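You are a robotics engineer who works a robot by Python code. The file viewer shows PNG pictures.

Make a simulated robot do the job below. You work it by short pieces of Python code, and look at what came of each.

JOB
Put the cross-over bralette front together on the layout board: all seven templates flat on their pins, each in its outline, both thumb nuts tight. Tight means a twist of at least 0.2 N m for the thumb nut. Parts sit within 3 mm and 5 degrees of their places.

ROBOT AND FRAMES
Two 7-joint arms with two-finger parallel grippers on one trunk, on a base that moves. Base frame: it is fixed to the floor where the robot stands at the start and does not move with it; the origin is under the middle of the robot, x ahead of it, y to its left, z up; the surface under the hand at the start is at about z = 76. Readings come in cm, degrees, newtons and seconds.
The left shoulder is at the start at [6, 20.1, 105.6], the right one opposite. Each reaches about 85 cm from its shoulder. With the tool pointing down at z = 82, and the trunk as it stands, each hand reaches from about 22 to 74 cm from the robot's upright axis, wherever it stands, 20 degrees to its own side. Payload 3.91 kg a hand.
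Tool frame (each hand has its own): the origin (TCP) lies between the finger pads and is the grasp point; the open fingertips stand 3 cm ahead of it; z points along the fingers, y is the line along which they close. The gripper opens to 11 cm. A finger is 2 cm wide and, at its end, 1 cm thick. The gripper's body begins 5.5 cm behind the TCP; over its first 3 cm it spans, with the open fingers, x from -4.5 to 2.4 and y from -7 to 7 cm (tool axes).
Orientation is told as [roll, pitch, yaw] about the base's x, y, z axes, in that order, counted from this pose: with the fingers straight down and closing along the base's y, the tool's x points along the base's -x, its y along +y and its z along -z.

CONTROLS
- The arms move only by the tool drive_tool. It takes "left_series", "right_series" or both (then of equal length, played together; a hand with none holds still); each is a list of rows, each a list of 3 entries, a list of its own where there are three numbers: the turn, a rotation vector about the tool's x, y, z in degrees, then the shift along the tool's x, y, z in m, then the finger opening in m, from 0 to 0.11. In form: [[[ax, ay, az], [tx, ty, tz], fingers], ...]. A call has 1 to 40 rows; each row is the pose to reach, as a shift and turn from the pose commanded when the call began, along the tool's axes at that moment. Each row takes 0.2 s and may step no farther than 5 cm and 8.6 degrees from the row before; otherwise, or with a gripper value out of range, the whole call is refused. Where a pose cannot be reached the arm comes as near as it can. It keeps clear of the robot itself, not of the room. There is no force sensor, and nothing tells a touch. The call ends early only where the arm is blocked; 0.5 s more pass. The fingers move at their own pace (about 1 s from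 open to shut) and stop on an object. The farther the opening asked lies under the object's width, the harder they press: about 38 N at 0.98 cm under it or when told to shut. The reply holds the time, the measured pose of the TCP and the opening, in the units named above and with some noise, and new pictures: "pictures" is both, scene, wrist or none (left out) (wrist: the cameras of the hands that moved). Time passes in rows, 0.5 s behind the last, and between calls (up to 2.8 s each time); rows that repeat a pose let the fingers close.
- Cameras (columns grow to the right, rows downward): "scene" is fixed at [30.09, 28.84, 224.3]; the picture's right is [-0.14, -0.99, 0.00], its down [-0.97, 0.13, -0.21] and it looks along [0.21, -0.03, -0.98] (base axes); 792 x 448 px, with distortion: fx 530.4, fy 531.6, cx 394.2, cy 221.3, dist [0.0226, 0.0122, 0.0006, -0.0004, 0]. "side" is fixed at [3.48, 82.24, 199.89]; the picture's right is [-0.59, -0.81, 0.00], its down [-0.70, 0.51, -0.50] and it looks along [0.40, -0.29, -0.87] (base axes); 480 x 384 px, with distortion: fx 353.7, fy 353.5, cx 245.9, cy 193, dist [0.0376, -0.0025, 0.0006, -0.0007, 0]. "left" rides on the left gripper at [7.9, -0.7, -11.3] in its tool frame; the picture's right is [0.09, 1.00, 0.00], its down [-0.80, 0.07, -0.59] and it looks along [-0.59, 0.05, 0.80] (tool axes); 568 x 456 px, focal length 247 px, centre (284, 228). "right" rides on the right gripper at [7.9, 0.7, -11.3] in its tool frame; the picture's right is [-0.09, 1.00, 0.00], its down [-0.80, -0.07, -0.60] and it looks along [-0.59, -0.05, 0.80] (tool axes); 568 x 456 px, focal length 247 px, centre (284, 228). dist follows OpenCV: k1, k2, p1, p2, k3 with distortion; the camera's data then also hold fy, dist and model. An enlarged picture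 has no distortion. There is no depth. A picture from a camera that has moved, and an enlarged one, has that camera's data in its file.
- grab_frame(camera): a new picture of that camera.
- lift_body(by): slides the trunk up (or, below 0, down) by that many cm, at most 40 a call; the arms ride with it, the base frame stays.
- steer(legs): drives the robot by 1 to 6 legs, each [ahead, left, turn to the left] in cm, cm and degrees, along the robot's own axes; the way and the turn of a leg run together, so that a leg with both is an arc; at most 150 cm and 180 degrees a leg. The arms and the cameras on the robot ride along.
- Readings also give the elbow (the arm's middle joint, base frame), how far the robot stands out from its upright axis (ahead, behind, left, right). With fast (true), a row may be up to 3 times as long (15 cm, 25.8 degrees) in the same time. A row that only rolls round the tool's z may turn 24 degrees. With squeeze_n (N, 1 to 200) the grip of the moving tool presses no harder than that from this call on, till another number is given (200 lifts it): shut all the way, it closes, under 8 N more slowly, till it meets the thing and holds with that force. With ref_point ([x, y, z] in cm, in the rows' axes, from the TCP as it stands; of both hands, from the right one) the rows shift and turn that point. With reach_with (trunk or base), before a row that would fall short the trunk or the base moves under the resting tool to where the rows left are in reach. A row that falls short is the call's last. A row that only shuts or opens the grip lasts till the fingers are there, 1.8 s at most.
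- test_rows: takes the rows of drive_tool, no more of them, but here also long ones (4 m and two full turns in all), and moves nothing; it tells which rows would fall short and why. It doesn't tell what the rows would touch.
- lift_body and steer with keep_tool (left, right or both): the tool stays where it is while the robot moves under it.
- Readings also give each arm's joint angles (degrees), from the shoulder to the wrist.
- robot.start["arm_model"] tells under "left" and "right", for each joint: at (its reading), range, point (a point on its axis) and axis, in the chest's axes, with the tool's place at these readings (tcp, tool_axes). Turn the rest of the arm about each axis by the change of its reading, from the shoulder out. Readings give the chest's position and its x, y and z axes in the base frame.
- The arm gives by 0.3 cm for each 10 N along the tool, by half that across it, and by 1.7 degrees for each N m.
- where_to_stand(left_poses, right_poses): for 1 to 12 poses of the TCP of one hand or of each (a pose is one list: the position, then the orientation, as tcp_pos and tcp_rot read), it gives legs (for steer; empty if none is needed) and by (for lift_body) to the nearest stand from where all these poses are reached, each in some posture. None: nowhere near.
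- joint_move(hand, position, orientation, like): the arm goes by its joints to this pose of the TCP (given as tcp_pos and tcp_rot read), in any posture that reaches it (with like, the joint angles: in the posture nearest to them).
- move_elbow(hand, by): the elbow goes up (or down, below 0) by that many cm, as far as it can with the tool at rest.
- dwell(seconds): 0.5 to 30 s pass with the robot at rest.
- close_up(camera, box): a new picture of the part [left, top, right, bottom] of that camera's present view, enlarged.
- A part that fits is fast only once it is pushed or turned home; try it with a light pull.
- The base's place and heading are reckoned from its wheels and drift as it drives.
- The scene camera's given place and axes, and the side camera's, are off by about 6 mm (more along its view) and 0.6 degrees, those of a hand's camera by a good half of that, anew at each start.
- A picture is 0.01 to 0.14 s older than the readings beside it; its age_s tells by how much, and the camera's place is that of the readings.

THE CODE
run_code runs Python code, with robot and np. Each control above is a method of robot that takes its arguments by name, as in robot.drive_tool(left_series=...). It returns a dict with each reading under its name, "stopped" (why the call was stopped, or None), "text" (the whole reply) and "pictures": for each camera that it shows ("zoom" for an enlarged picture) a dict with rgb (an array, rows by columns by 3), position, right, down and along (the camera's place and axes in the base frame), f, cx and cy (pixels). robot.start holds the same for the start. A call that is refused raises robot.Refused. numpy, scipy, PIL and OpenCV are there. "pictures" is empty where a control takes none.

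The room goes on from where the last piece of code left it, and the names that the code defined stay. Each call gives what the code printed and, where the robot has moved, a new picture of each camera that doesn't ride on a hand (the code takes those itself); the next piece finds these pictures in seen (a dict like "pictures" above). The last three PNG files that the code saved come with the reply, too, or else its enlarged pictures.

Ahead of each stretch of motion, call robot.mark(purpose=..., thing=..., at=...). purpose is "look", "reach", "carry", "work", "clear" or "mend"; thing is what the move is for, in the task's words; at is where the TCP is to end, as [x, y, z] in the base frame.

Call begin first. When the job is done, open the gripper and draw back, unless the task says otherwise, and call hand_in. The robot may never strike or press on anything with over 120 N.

Request:
begin()

```text
The code runs in /workdir/runs/start0.
time: 0.0
left_tcp_pos: [33.52, 41.58, 106.28]
left_tcp_rot: [-0.1, 0.1, 0.0]
left_opening: 11.01
left_joint angles: [23.9, -0.5, -1.0, 102.5, -19.3, 70.4, -19.6]
left_elbow: [5.58, 31.86, 137.35]
right_tcp_pos: [44.36, -4.13, 110.43]
right_tcp_rot: [-0.1, 0.2, -0.1]
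right_opening: 11.0
right_joint angles: [-42.4, 28.8, -15.5, 83.4, -10.4, 78.5, 31.1]
right_elbow: [18.16, -19.93, 137.27]
trunk travel left (down, up): [-50.0, 9.0]
robot x, y, heading: [0.14, -0.08, 0.2]
stands out: [49.5, 28.7, 48.5, 29.8]
chest position: [0.01, 0.19, 105.6]
chest axes: [[1.0, 0.0, -0.0014], [0.0, 1.0, -0.0008], [0.0014, 0.0008, 1.0]]
at 0 s; pictures: scene, side
```

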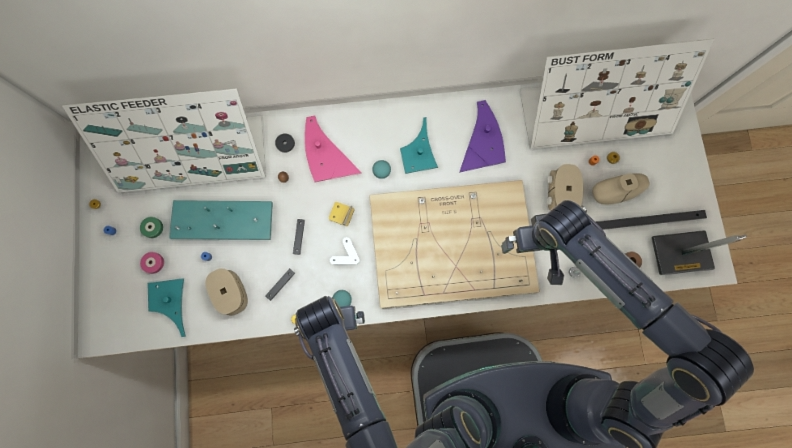

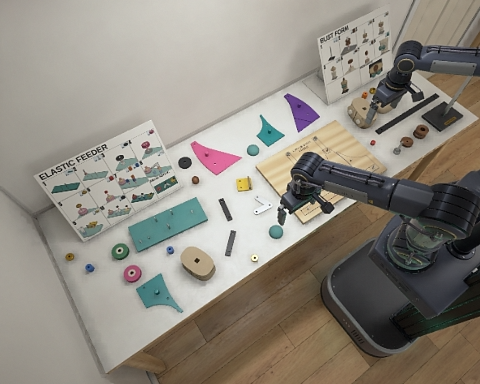

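```python
import cv2, json
from PIL import Image
print(robot.start.keys())
print(robot.start['arm_model'])
def save(p,name):
    Image.fromarray(np.asarray(p['rgb']).astype(np.uint8)).save(name)
r=robot.close_up(camera='scene',box=[360,165,560,320]); z1=r['pictures']['zoom']; save(z1,'a.png'); print({k:v for k,v in z1.items() if k!='rgb'}, z1['rgb'].shape)
r=robot.close_up(camera='scene',box=[260,85,530,200]); z2=r['pictures']['zoom']; save(z2,'b.png')
r=robot.close_up(camera='scene',box=[530,140,760,300]); z3=r['pictures']['zoom']; save(z3,'c.png')
print(r['text'])
print({k:v for k,v in robot.start['pictures']['scene'].items() if k!='rgb'})
```

```text
dict_keys(['stopped', 'text', 'time', 'left_tcp_pos', 'left_tcp_rot', 'left_opening', 'left_joint angles', 'left_elbow', 'right_tcp_pos', 'right_tcp_rot', 'right_opening', 'right_joint angles', 'right_elbow', 'trunk travel left (down, up)', 'robot x, y, heading', 'stands out', 'chest position', 'chest axes', 'pictures', 'arm_model'])
{'left': {'at': [23.89, -0.52, -0.97, 102.47, -19.29, 70.37, -19.55], 'range': [[-129.0, 129.0], [-84.0, 118.0], [-147.0, 147.0], [2.0, 152.0], [-164.0, 164.0], [-115.0, 115.0], [-172.0, 172.0]], 'point': [[5.88, 14.55, -15.08], [5.86, 20.05, 0.05], [5.76, 23.49, 9.59], [5.53, 31.5, 31.85], [14.4, 34.65, 28.51], [33.24, 41.35, 21.43], [33.25, 41.35, 14.43]], 'axis': [[-0.0013, 0.3421, 0.9397], [-0.4046, 0.8591, -0.3134], [0.0096, -0.3386, -0.9409], [-0.4199, 0.8525, -0.3112], [-0.8882, -0.3156, 0.334], [-0.3347, 0.9423, 0.0003], [-0.0018, -0.0009, 1.0]], 'slides': [False, False, False, False, False, False, False], 'tcp': [33.28, 41.36, 0.93], 'tool_axes': [[-1.0, -0.0001, -0.0018], [-0.0001, 1.0, 0.0009], [0.0018, 0.0009, -1.0]]}, 'right': {'at': [-42.44, 28.8, -15.52, 83.39, -10.41, 78.52,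 31.09], 'range': [[-129.0, 129.0], [-84.0, 118.0], [-147.0, 147.0], [2.0, 152.0], [-164.0, 164.0], [-115.0, 115.0], [-172.0, 172.0]], 'point': [[5.88, -14.7, -15.1], [5.86, -20.23, 0.01], [9.45, -20.19, 9.5], [17.83, -20.09, 31.62], [26.21, -15.03, 29.65], [44.02, -4.29, 25.47], [44.04, -4.29, 18.47]], 'axis': [[0.0013, 0.3437, -0.9391], [-0.6752, 0.6931, 0.2527], [0.3543, 0.0041, 0.9352], [-0.4774, 0.8607, 0.177], [0.8396, 0.5062, -0.1971], [-0.5164, 0.8564, -0.0001], [0.0017, 0.0009, -1.0]], 'slides': [False, False, False, False, False, False, False], 'tcp': [44.06, -4.28, 4.97], 'tool_axes': [[-1.0, 0.0001, -0.0017], [0.0001, 1.0, 0.0009], [0.0017, 0.0009, -1.0]]}}
{'position': array([ 30.09,  28.84, 224.3 ]), 'right': array([-0.1362, -0.9907,  0.    ]), 'down': array([-0.9691,  0.1332, -0.2077]), 'along': array([ 0.2058, -0.0283, -0.9782]), 'f': 1535.0, 'cx': 205.9, 'cy': 162.4, 'age_s': 0.089} (447, 792, 3)
2.81 times; it has an f, cx and cy of its own
{'position': array([ 30.09,  28.84, 224.3 ]), 'right': array([-0.1362, -0.9907,  0.    ]), 'down': array([-0.9691,  0.1332, -0.2077]), 'along': array([ 0.2058, -0.0283, -0.9782]), 'f': 530.4, 'cx': 394.2, 'cy': 221.3, 'fy': 531.6, 'dist': array([ 0.0226,  0.0122,  0.0006, -0.0004,  0.    ]), 'model': 'radial', 'age_s': 0.089}
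at 0 s; pictures: a.png, b.png, c.png
```

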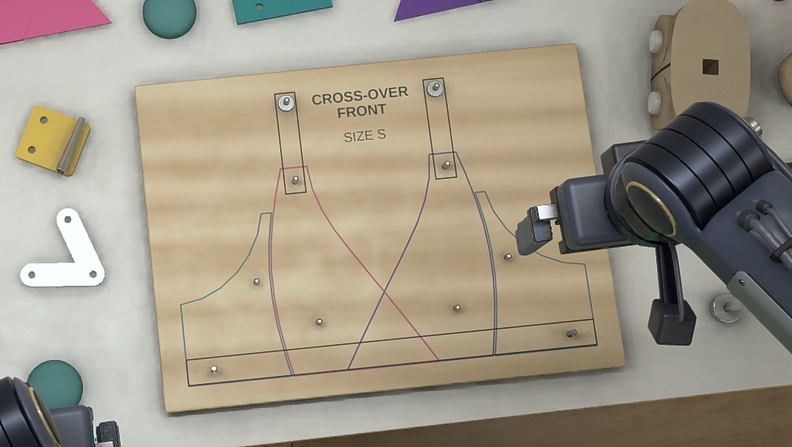

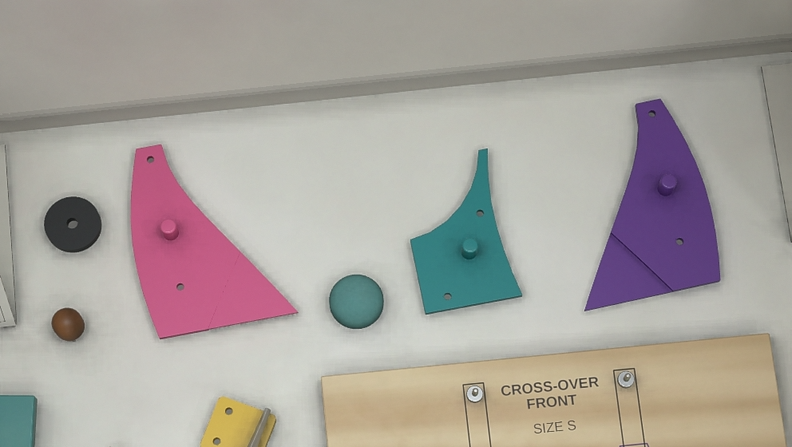

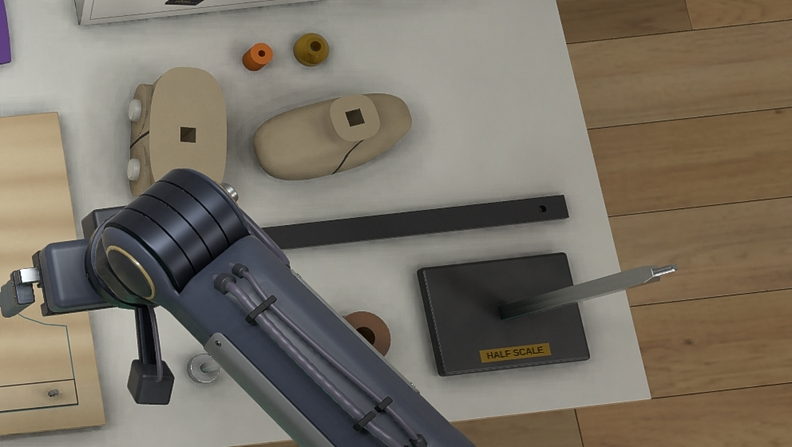

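```python
r=robot.close_up(camera='scene',box=[70,180,370,350]); z4=r['pictures']['zoom']; save(z4,'a.png')
r=robot.close_up(camera='side',box=[330,80,480,200]); z5=r['pictures']['zoom']; save(z5,'b.png')
r=robot.close_up(camera='side',box=[170,130,330,280]); z6=r['pictures']['zoom']; save(z6,'c.png')
print({k:v for k,v in robot.start['pictures']['side'].items() if k!='rgb'})
```

```text
{'position': array([  3.48,  82.24, 199.89]), 'right': array([-0.587 , -0.8096,  0.    ]), 'down': array([-0.7024,  0.5092, -0.4973]), 'along': array([ 0.4026, -0.2919, -0.8676]), 'f': 353.7, 'cx': 245.9, 'cy': 193.0, 'fy': 353.5, 'dist': array([ 0.0376, -0.0025,  0.0006, -0.0007,  0.    ]), 'model': 'radial', 'age_s': 0.074}
at 0 s; pictures: a.png, b.png, c.png
```

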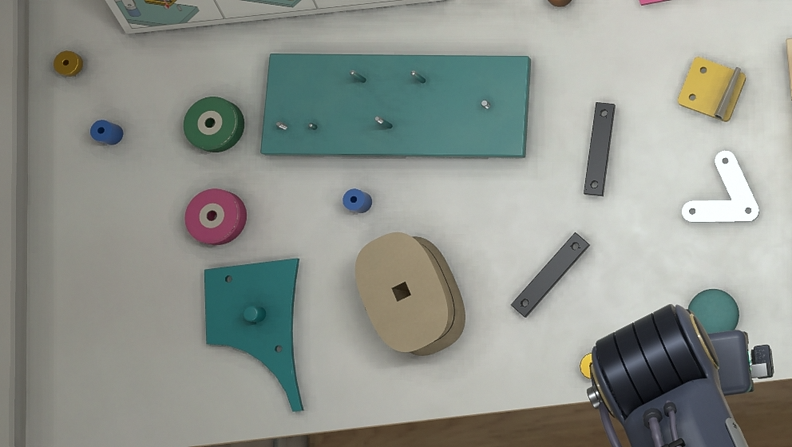

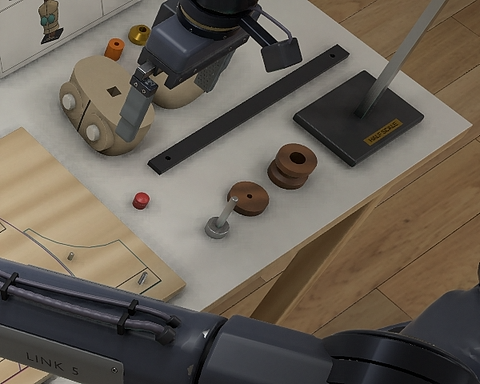

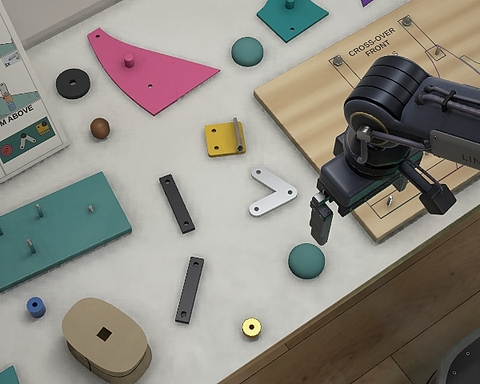

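```python
r=robot.grab_frame(camera='left'); pl=r['pictures']['left']; save(pl,'a.png')
print({k:v for k,v in pl.items() if k!='rgb'})
r=robot.grab_frame(camera='right'); pr=r['pictures']['right']; save(pr,'b.png')
print({k:v for k,v in pr.items() if k!='rgb'})
r=robot.close_up(camera='scene',box=[520,30,720,160]); save(r['pictures']['zoom'],'c.png')
print(r['text'])
```

```text
{'position': array([ 25.77,  40.89, 117.57]), 'right': array([-8.760e-02,  9.961e-01, -9.000e-04]), 'down': array([0.8009, 0.0709, 0.5946]), 'along': array([ 0.5924,  0.0514, -0.804 ]), 'f': 246.9, 'cx': 284.0, 'cy': 228.0, 'age_s': 0.031}
{'position': array([ 36.7 ,  -3.38, 121.82]), 'right': array([ 0.0876,  0.9961, -0.0014]), 'down': array([ 0.8015, -0.0697,  0.5939]), 'along': array([ 0.5915, -0.0531, -0.8046]), 'f': 246.9, 'cx': 284.0, 'cy': 228.0, 'age_s': 0.026}
3.45 times; it has an f, cx and cy of its own
at 0 s; pictures: a.png, b.png, c.png
```

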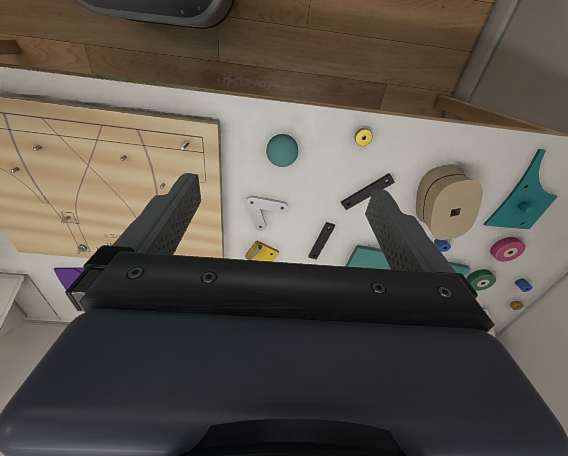

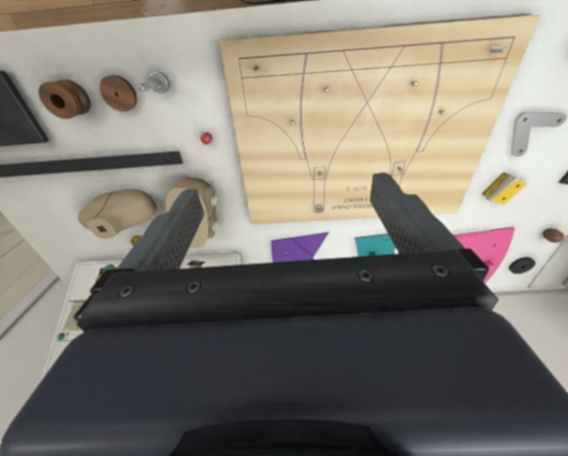

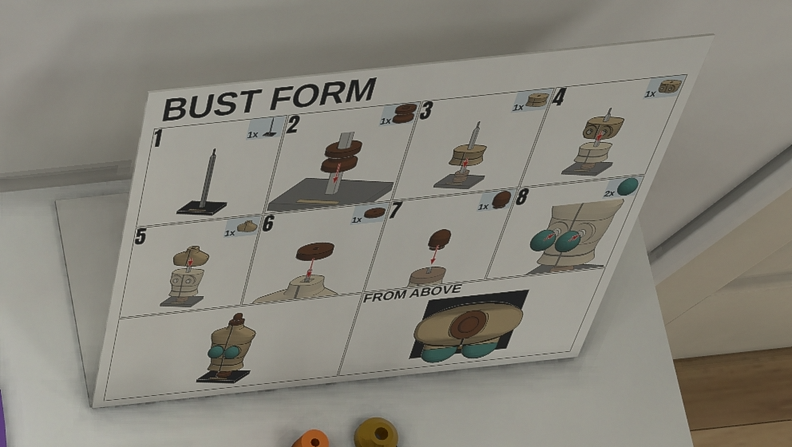

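```python
r=robot.close_up(camera='scene',box=[60,85,270,200]); save(r['pictures']['zoom'],'a.png')
r=robot.close_up(camera='side',box=[30,115,190,245]); save(r['pictures']['zoom'],'b.png')
def zoom(cam,box,name=None):
    r=robot.close_up(camera=cam,box=[int(b) for b in box]); p=r['pictures']['zoom']
    if name: save(p,name)
    return p
ims=[]
for cam,c in [('scene',(95,204)),('scene',(604,159)),('side',(255,258)),('side',(70,257)),('side',(369,94)),('left',(364,137))]:
    w=66 if cam=='scene' else 40
    h=38 if cam=='scene' else 32
    if cam=='left': w,h=47,38
    p=zoom(cam,[c[0]-w,c[1]-h,c[0]+w,c[1]+h]); im=np.asarray(p['rgb']); H,W=im.shape[:2]
    ims.append(cv2.resize(im[H//2-100:H//2+100,W//2-130:W//2+130],(390,300),interpolation=cv2.INTER_CUBIC))
Image.fromarray(np.vstack([np.hstack(ims[:3]),np.hstack(ims[3:])])).save('c.png')
```

```text
at 0 s; pictures: a.png, b.png, c.png
```

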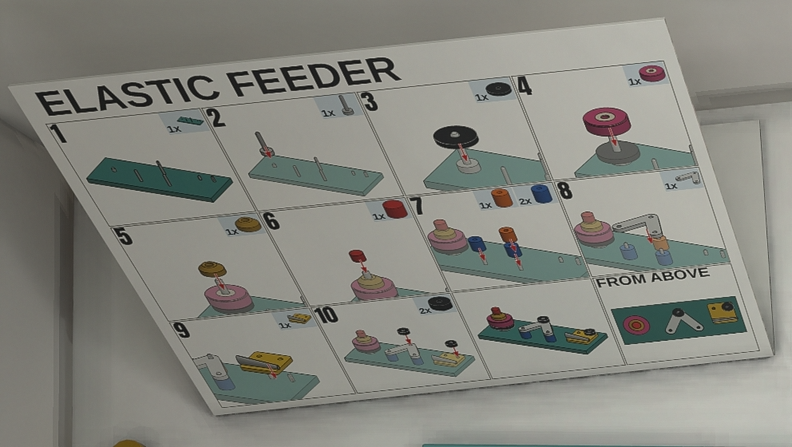

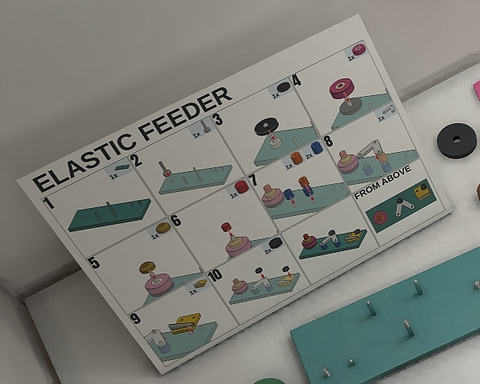

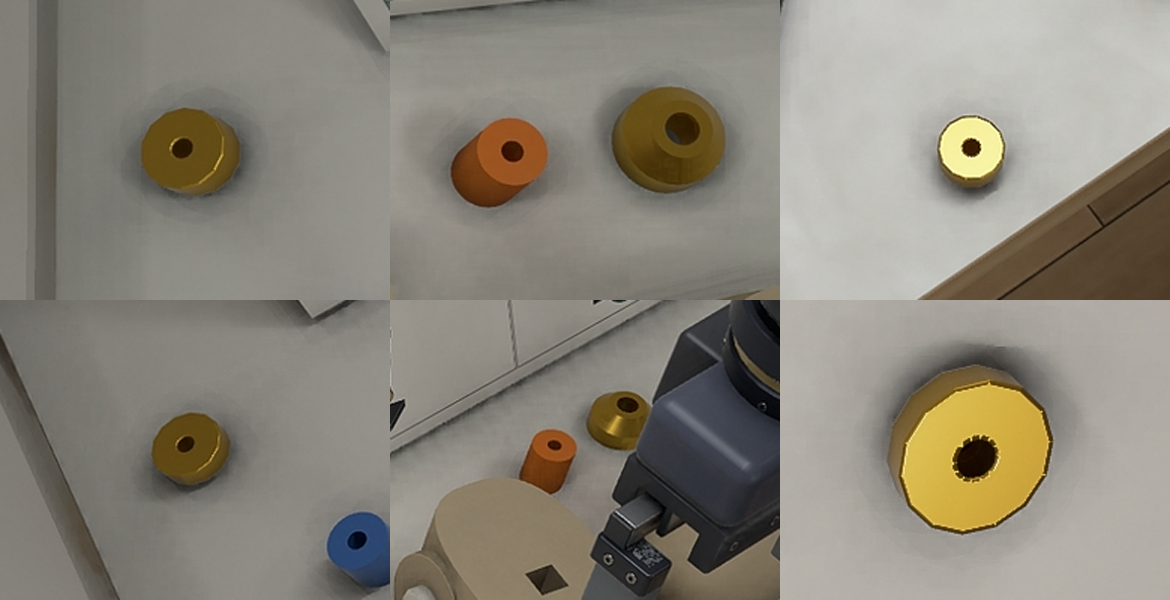

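```python
Z={}
Z['bl']=zoom('scene',[370,240,502,315],'a.png')
Z['bt']=zoom('scene',[385,180,517,255],'b.png')
Z['pur']=zoom('scene',[395,97,527,177],'c.png')
for k in Z: print(k,Z[k]['f'],Z[k]['cx'],Z[k]['cy'],Z[k]['rgb'].shape)
```

```text
bl 3174.5 146.0 -111.7 (447, 792, 3)
bt 3171.0 56.7 246.1 (447, 792, 3)
pur 2975.1 21.7 694.8 (447, 792, 3)
at 0 s; pictures: a.png, b.png, c.png
```

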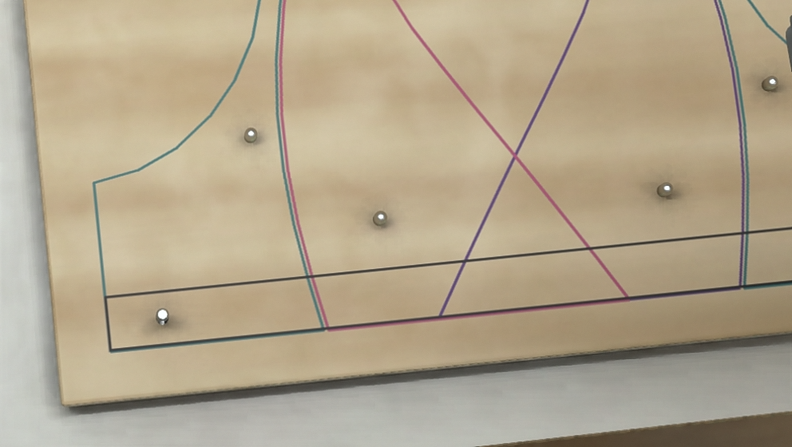

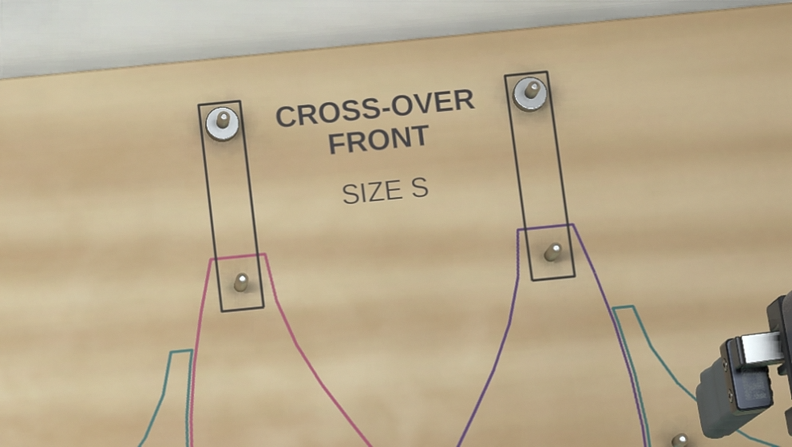

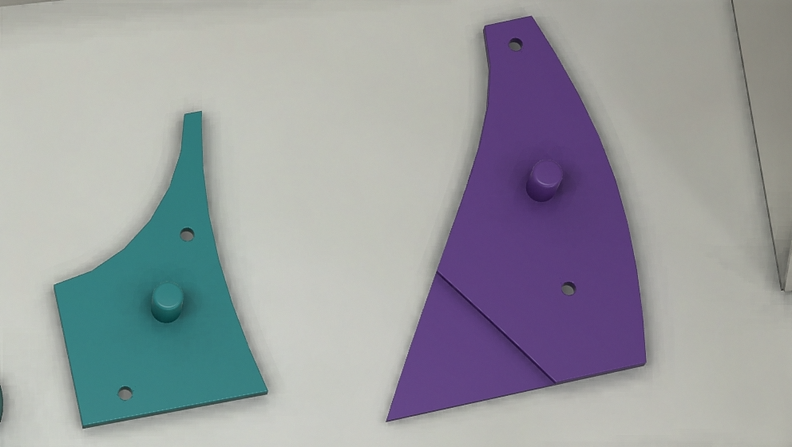

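```python
Z['s_pur']=zoom('side',[250,85,330,149],'a.png')
Z['s_pink']=zoom('side',[175,125,255,189],'b.png')
Z['s_b']=zoom('side',[310,120,390,184],'c.png')
```

```text
at 0 s; pictures: a.png, b.png, c.png
```

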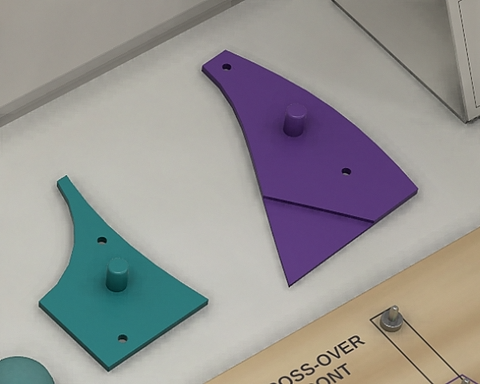

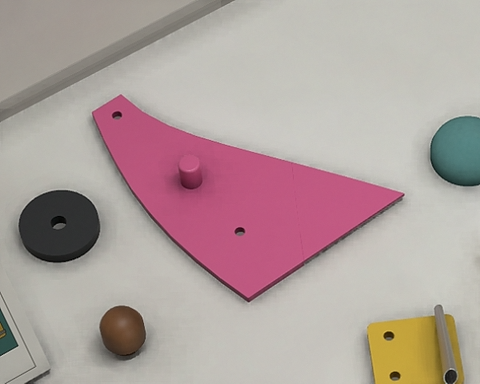

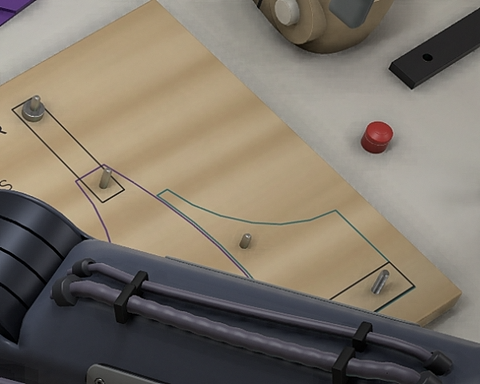

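```python
Z['l_b']=zoom('left',[110,100,230,196],'a.png')
Z['r_b']=zoom('right',[220,20,380,148],'b.png')
Z['r_b2']=zoom('right',[290,130,420,234],'c.png')
```

```text
at 0 s; pictures: a.png, b.png, c.png
```

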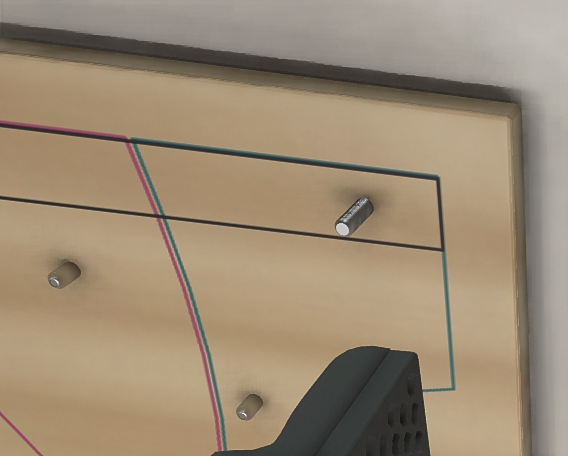

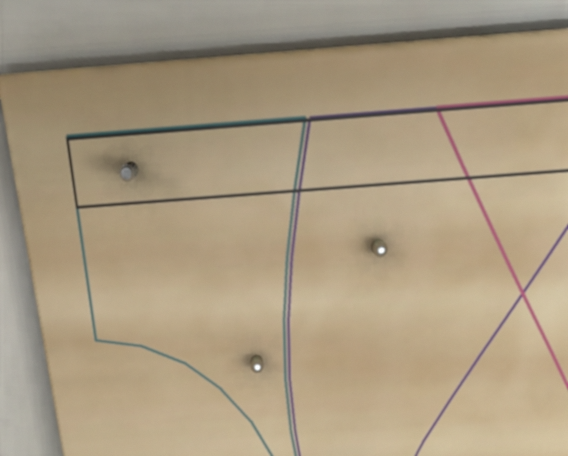

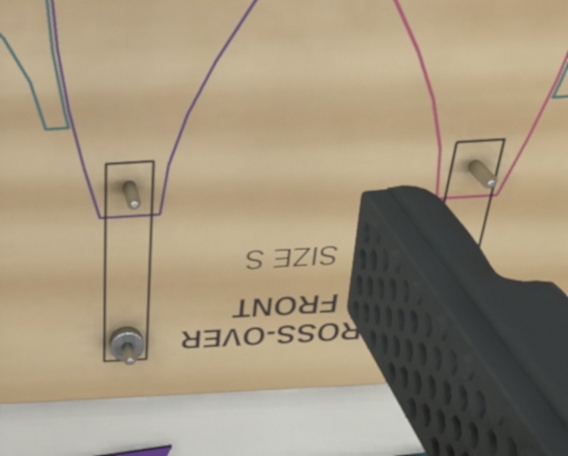

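```python
from scipy.spatial.transform import Rotation as Rot
from scipy.optimize import least_squares
np.set_printoptions(precision=3,suppress=True,linewidth=160)
def camR(p):
    R=np.array([p['right'],p['down'],p['along']],float).T
    U,_,Vt=np.linalg.svd(R); return U@Vt
def norm_xy(p,uv):
    uv=np.atleast_2d(np.asarray(uv,float))
    if 'dist' in p and p['dist'] is not None:
        K=np.array([[p['f'],0,p['cx']],[0,p.get('fy',p['f']),p['cy']],[0,0,1]])
        return cv2.undistortPoints(uv.reshape(-1,1,2),K,np.array(p['dist'])).reshape(-1,2)
    return (uv-[p['cx'],p['cy']])/p['f']
def bp(p,uv,z):
    n=norm_xy(p,uv); d=np.c_[n,np.ones(len(n))]@camR(p).T
    t=(z-p['position'][2])/d[:,2]
    return np.squeeze(p['position']+d*t[:,None])
def proj(p,X):
    X=np.atleast_2d(np.asarray(X,float)); c=(X-p['position'])@camR(p); n=c[:,:2]/c[:,2:]
    if 'dist' in p and p['dist'] is not None:
        k1,k2,p1,p2,k3=p['dist']; x,y=n.T; r2=x*x+y*y; g=1+k1*r2+k2*r2**2+k3*r2**3
        n=np.c_[x*g+2*p1*x*y+p2*(r2+2*x*x), y*g+p1*(r2+2*y*y)+2*p2*x*y]
    return np.squeeze(n*[p['f'],p.get('fy',p['f'])]+[p['cx'],p['cy']])
S0=robot.start['pictures']['scene']; D0=robot.start['pictures']['side']
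for n,uv,z in [('pink knob',(318,144),79),('wingA knob',(420,152),79),('purple knob',(488,129),79),('wingB knob',(166,299),79),('strap1',(299,237),76.5),('strap2',(281,284),76.5),('band R end',(706,215),76.5),('nut far',(95,204),77),
  ('tbl FL',(79,357),76),('tbl FR',(737,282),76),('tbl BL',(80,130),76),('tbl back',(440,90),76),('board FL',(380,307),77.2),('board FR',(538,291),77.2),('board BL',(371,195),77.2),('board BR',(524,180),77.2),('base front',(480,335),25),('pole top',(742,238),110)]:
    print(n,bp(S0,uv,z))
print('nut near',bp(D0,(255,258),77), bp(pl,(364,137),77))
print('band L', bp(z5,(155,163),76.5))
print(bp(z1,[(214,371),(570,334),(256,283),(508,258),(319,323),(457,309),(295,182),(446,167),(286,103),(434,89)],77.2))
print(r.keys())
```

```text
pink knob [86.207 43.329 79.   ]
wingA knob [79.811 14.504 79.   ]
purple knob [84.041 -6.081 79.   ]
wingB knob [47.857 88.613 79.   ]
strap1 [60.365 51.854 76.5  ]
strap2 [47.885 58.092 76.5  ]
band R end [ 50.99  -63.173  76.5  ]
nut far [ 77.605 107.882  77.   ]
tbl FL [ 36.066 113.291  76.   ]
tbl FR [ 31.504 -66.895  76.   ]
tbl BL [100.956 112.161  76.   ]
tbl back [99.385  5.381 76.   ]
board FL [37.846 31.698 77.2  ]
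board FR [ 36.263 -11.973  77.2  ]
board BL [69.555 30.123 77.2  ]
board BR [ 67.967 -14.094  77.2  ]
base front [25.594 -2.317 25.   ]
pole top [ 40.258 -48.565 110.   ]
nut near [36.618 54.142 77.   ] [36.426 54.685 77.   ]
band L [ 52.211 -25.287  76.5  ]
[[40.813 26.586 77.2  ]
 [39.659 -7.647 77.2  ]
 [48.608 21.42  77.2  ]
 [47.696 -3.065 77.2  ]
 [43.971 15.99  77.2  ]
 [43.495  2.659 77.2  ]
 [57.91  16.228 77.2  ]
 [57.378  1.36  77.2  ]
 [65.9   15.93  77.2  ]
 [65.318  1.209 77.2  ]]
dict_keys(['stopped', 'text', '2.96 times; it has an f, cx and cy of its own', 'pictures'])
at 0 s; pictures: none, as the robot has not moved
```

```python
zoom('side',[290,170,480,370],'a.png')
zoom('scene',[380,290,660,448],'b.png')
zoom('side',[60,250,260,384],'c.png')
for L,R in [([[86.2,43.3,80.5,0,0,0]],[[84,-6,80.5,0,0,0]]),([[86.2,43.3,80.5,0,0,0],[80,14.5,80.5,0,0,0],[45,23,82,0,0,0],[51,17,82,0,0,0]],[[84,-6,80.5,0,0,0],[50,1,82,0,0,0]]),([[77.6,108,79,0,0,0]],[[47.9,88.6,80.5,0,0,90]])]:
    try:
        r=robot.where_to_stand(left_poses=L,right_poses=R); print(r['text'])
    except Exception as e: print('ERR',e)
```

```text
legs: [[30.0, 22.5, 0.0]]
by: -20.0
legs: [[30.0, 22.5, 0.0], [0.0, 0.0, -15.0]]
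by: -20.0
legs: [[30.0, 60.0, 0.0]]
by: -20.0
at 0 s; pictures: scene, side, a.png, b.png, c.png
```

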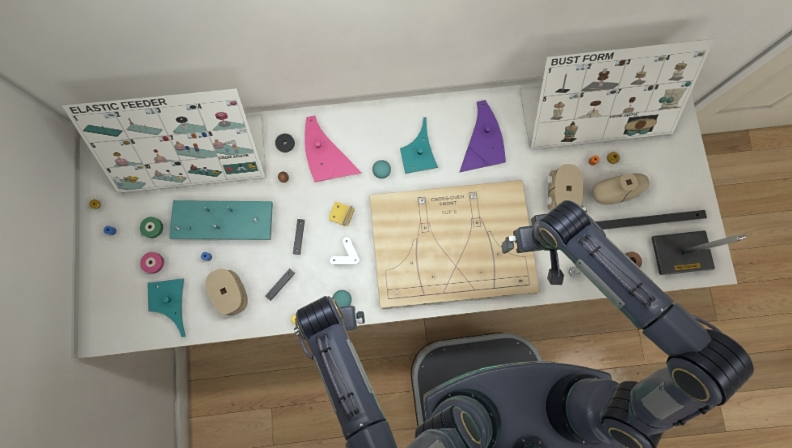

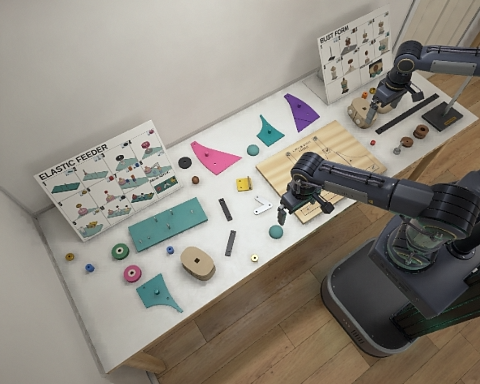

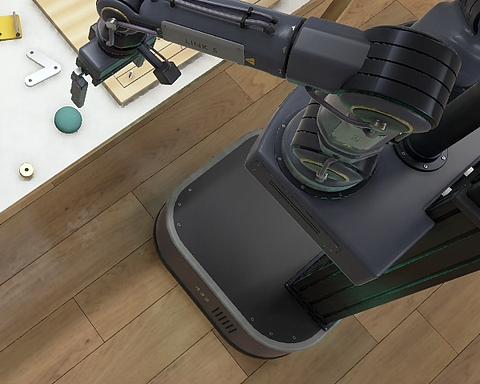

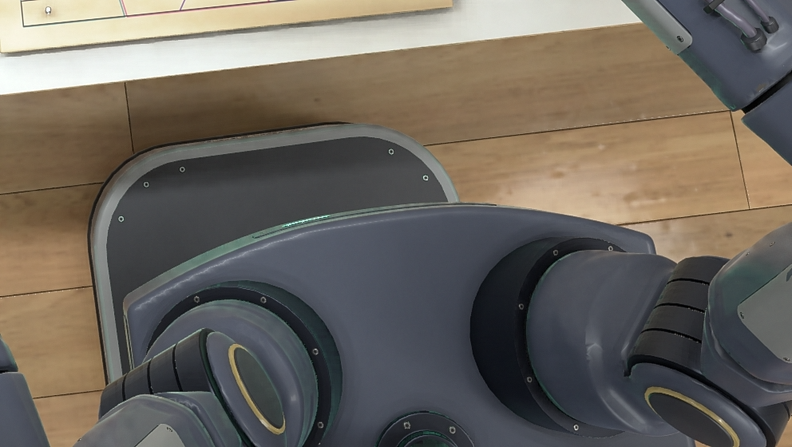

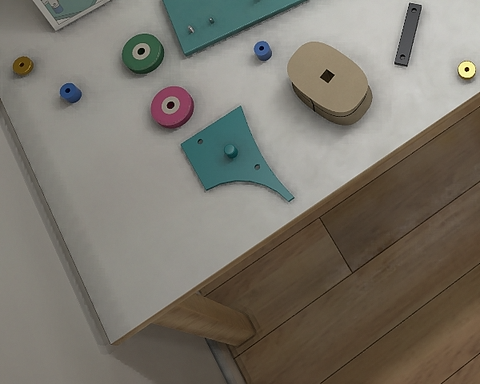

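```python
Z['ch_s']=zoom('side',[365,215,465,295],'a.png')
Z['ch_c']=zoom('scene',[405,345,537,420],'b.png')
Z['ch_l']=zoom('left',[0,0,300,130],'c.png')
AM=robot.start['arm_model']
def fk_chest(hand,q,allpts=False):
    m=AM[hand]; R=np.eye(3); t=np.zeros(3); pts=[]
    for i in range(7):
        a=np.array(m['axis'][i]); a=a/np.linalg.norm(a); p=np.array(m['point'][i])
        pts.append(R@p+t)
        Ri=Rot.from_rotvec(a*np.radians(q[i]-m['at'][i])).as_matrix()
        t=R@(p-Ri@p)+t; R=R@Ri
    P=R@np.array(m['tcp'])+t; A=R@np.array(m['tool_axes']).T
    return (P,A,np.array(pts)) if allpts else (P,A)
R0=np.diag([-1.,1,-1])
def rpy2R(rpy): return Rot.from_euler('xyz',rpy,degrees=True).as_matrix()@R0
def R2rpy(R): return Rot.from_matrix(R@R0.T).as_euler('xyz',degrees=True)
print(fk_chest('left',AM['left']['at']), rpy2R(robot.start['left_tcp_rot']))
print(robot.start['left_tcp_pos'],robot.start['left_tcp_rot'],robot.start['chest position'])
import inspect
print([m for m in dir(robot) if not m.startswith('_')])
```

```text
(array([33.28, 41.36,  0.93]), array([[-1.   , -0.   ,  0.002],
       [-0.   ,  1.   ,  0.001],
       [-0.002,  0.001, -1.   ]])) [[-1.    -0.    -0.002]
 [-0.     1.    -0.002]
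 [ 0.002 -0.002 -1.   ]]
[33.52, 41.58, 106.28] [-0.1, 0.1, 0.0] [0.01, 0.19, 105.6]
['Refused', 'start']
at 0 s; pictures: a.png, b.png, c.png
```

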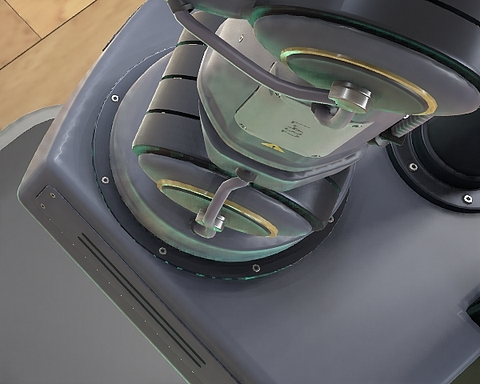

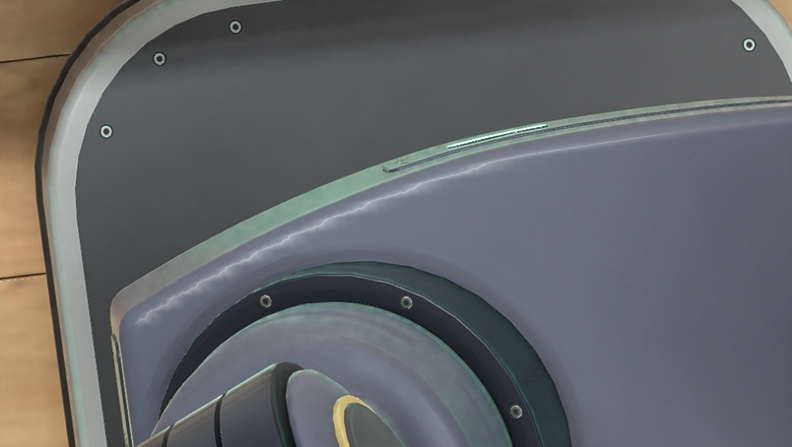

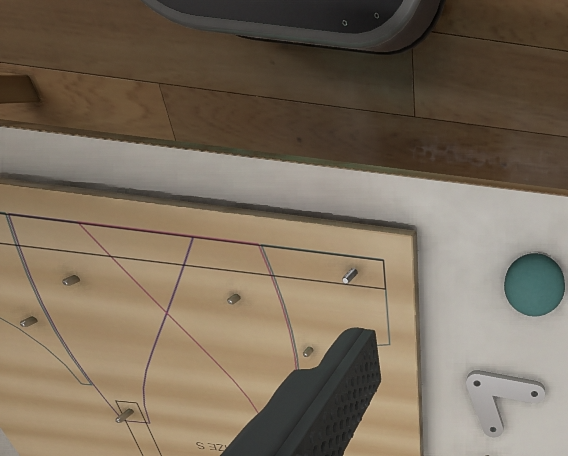

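```python
def ray(p,uv):
    n=norm_xy(p,uv)[0]; d=camR(p)@np.r_[n,1]; return np.array(p['position'],float),d/np.linalg.norm(d)
def tri(obs):
    A=np.zeros((3,3));b=np.zeros(3);rs=[ray(p,uv) for p,uv in obs]
    for o,d in rs:
        M=np.eye(3)-np.outer(d,d);A+=M;b+=M@o
    X=np.linalg.solve(A,b)
    return X,[round(float(np.linalg.norm(np.cross(X-o,d))),2) for o,d in rs]
print('corner low',tri([(Z['ch_s'],(17,195)),(Z['ch_c'],(111,300))]))
print('corner top',tri([(Z['ch_s'],(47,172)),(Z['ch_c'],(122,322))]))
print('bolt',tri([(Z['ch_s'],(114,98)),(Z['ch_c'],(406,302))]),tri([(Z['ch_s'],(104,180)),(Z['ch_c'],(265,301))]))
for z in (70,75,80,85,90): print(z,bp(Z['ch_c'],(790,97),z),bp(Z['ch_c'],(111,300),z),bp(Z['ch_s'],(17,195),z),bp(Z['ch_s'],(195,382),z))
print('band corner R',tri([(Z['r_b'],(67,135)),(Z['s_b'],(414,286)),(z1,(597,345))]))
print('band corner L',tri([(Z['l_b'],(439,177)),(Z['bl'],(110,351))]))
```

```text
corner low (array([13.597, 23.292, 82.076]), [0.52, 0.52])
corner top (array([13.203, 23.143, 87.474]), [0.61, 0.61])
bolt (array([13.298, 11.543, 82.651]), [1.03, 1.03]) (array([11.591, 16.298, 79.572]), [1.33, 1.33])
70 [17.39  -9.862 70.   ] [12.721 23.039 70.   ] [14.115 16.996 70.   ] [-4.25  16.832 70.   ]
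75 [17.801 -8.608 75.   ] [13.284 23.227 75.   ] [13.706 19.508 75.   ] [-3.952 19.35  75.   ]
80 [18.213 -7.354 80.   ] [13.847 23.415 80.   ] [13.296 22.019 80.   ] [-3.654 21.868 80.   ]
85 [18.624 -6.1   85.   ] [14.41  23.603 85.   ] [12.887 24.531 85.   ] [-3.357 24.386 85.   ]
90 [19.036 -4.846 90.   ] [14.972 23.791 90.   ] [12.477 27.042 90.   ] [-3.059 26.904 90.   ]
band corner R (array([37.741, -9.977, 78.274]), [0.25, 0.29, 0.54])
band corner L (array([39.444, 28.876, 75.948]), [0.48, 0.48])
at 0 s; pictures: none, as the robot has not moved
```

```python
import time
t=time.time()
for h in ('left','right'):
    for i in range(4):
        r=robot.grab_frame(camera=h); p=r['pictures'][h]; print(h,p['position'],p['right'],p['along'])
print(r['text'], time.time()-t)
def tiles(cam,boxes): return [zoom(cam,b) for b in boxes]
def grid(x0,y0,x1,y1,w,h):
    nx=int(np.ceil((x1-x0-w)/(w*0.8)))+1; ny=int(np.ceil((y1-y0-h)/(h*0.8)))+1
    return [[int(x),int(y),int(x)+w,int(y)+h] for y in np.linspace(y0,y1-h,ny) for x in np.linspace(x0,x1-w,nx)]
T0={}
T0['scene']=tiles('scene',grid(70,90,750,350,132,74))
T0['side']=tiles('side',grid(50,80,460,330,80,64))
T0['left']=tiles('left',grid(0,90,568,310,95,76))
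T0['right']=tiles('right',grid(0,5,568,270,95,76))
print({k:len(v) for k,v in T0.items()},time.time()-t)
print([ (p['f'],p['position']) for p in T0['left'][:4]])
save(T0['right'][10],'a.png'); save(T0['left'][9],'b.png'); save(T0['scene'][3],'c.png')
```

```text
left [ 25.77  40.89 117.57] [-0.088  0.996 -0.001] [ 0.592  0.051 -0.804]
left [ 25.77  40.89 117.57] [-0.088  0.996 -0.001] [ 0.592  0.051 -0.804]
left [ 25.77  40.89 117.57] [-0.088  0.996 -0.001] [ 0.592  0.051 -0.804]
left [ 25.77  40.89 117.57] [-0.088  0.996 -0.001] [ 0.592  0.051 -0.804]
right [ 36.7   -3.38 121.82] [ 0.088  0.996 -0.001] [ 0.592 -0.053 -0.805]
right [ 36.7   -3.38 121.82] [ 0.088  0.996 -0.001] [ 0.592 -0.053 -0.805]
right [ 36.7   -3.38 121.82] [ 0.088  0.996 -0.001] [ 0.592 -0.053 -0.805]
right [ 36.7   -3.38 121.82] [ 0.088  0.996 -0.001] [ 0.592 -0.053 -0.805]
taken 3.9364027976989746
{'scene': 35, 'side': 35, 'left': 32, 'right': 40} 75.5118362903595
[(1476.2, array([ 25.77,  40.89, 117.57])), (1476.2, array([ 25.77,  40.89, 117.57])), (1476.2, array([ 25.77,  40.89, 117.57])), (1476.2, array([ 25.77,  40.89, 117.57]))]
at 0 s; pictures: a.png, b.png, c.png
```

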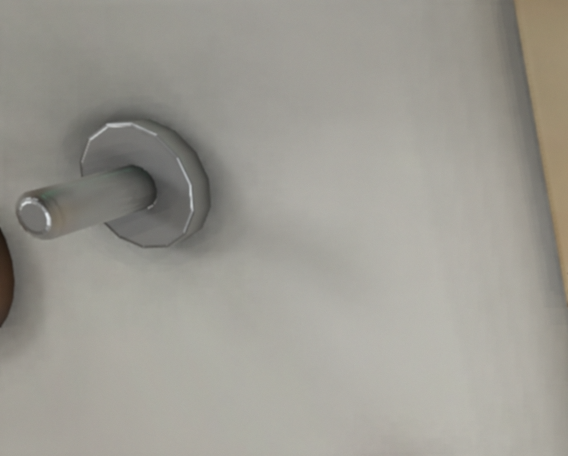

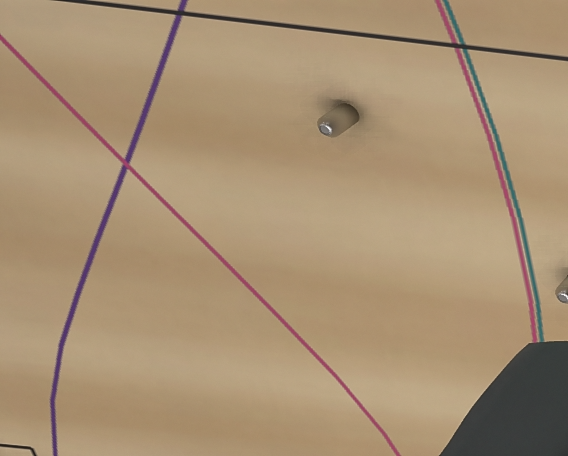

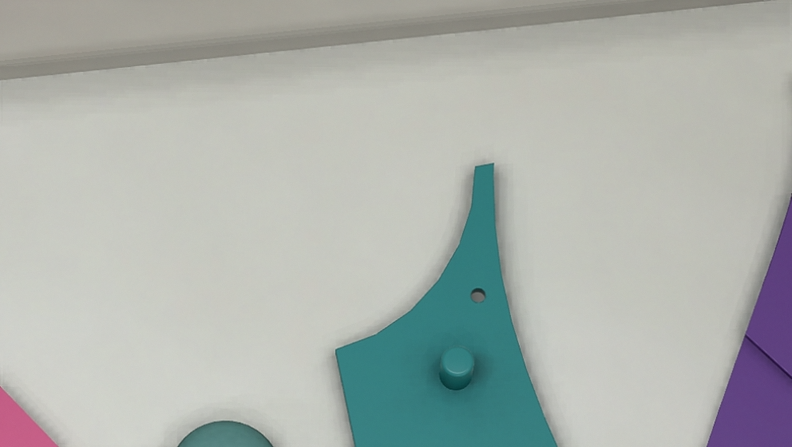

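```python
def ortho(tl,z,x0,x1,y0,y1,res=0.04,fix=None,O=None):
    # image up = +x, image left = +y ; O optional 4x4 frame->base
    xs=np.arange(x1,x0,-res); ys=np.arange(y1,y0,-res)
    X,Y=np.meshgrid(xs,ys,indexing='ij'); P=np.stack([X,Y,np.full_like(X,z)],-1).reshape(-1,3)
    if O is not None: P=P@O[:3,:3].T+O[:3,3]
    out=np.zeros(X.shape+(3,),np.float32); best=np.zeros(X.shape,np.float32)
    for p in tl:
        q=fix(p) if fix else p
        H,W=p['rgb'].shape[:2]
        uv=proj(q,P).reshape(X.shape+(2,)).astype(np.float32)
        m=np.minimum(np.minimum(uv[...,0],W-1-uv[...,0]),np.minimum(uv[...,1],H-1-uv[...,1]))
        w=np.where(m>0,np.minimum(m,30)*(p['f']/1000)**4,0).astype(np.float32)
        if w.max()<=0: continue
        im=cv2.remap(np.asarray(p['rgb']),uv[...,0],uv[...,1],cv2.INTER_CUBIC).astype(np.float32)
        out+=im*w[...,None]; best+=w
    return (out/np.maximum(best,1e-9)[...,None]).clip(0,255).astype(np.uint8)
def sv(im,n): Image.fromarray(im).save(n)
t=time.time()
Os=ortho(T0['scene'],77.2,34,72,-16,34); sv(Os,'a.png')
Or=ortho(T0['right'],77.2,34,72,-16,34); sv(Or,'b.png')
Ol=ortho(T0['left'],77.2,34,72,-16,34); sv(Ol,'c.png')
print(time.time()-t)
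```

```text
19.978684663772583
at 0 s; pictures: a.png, b.png, c.png
```

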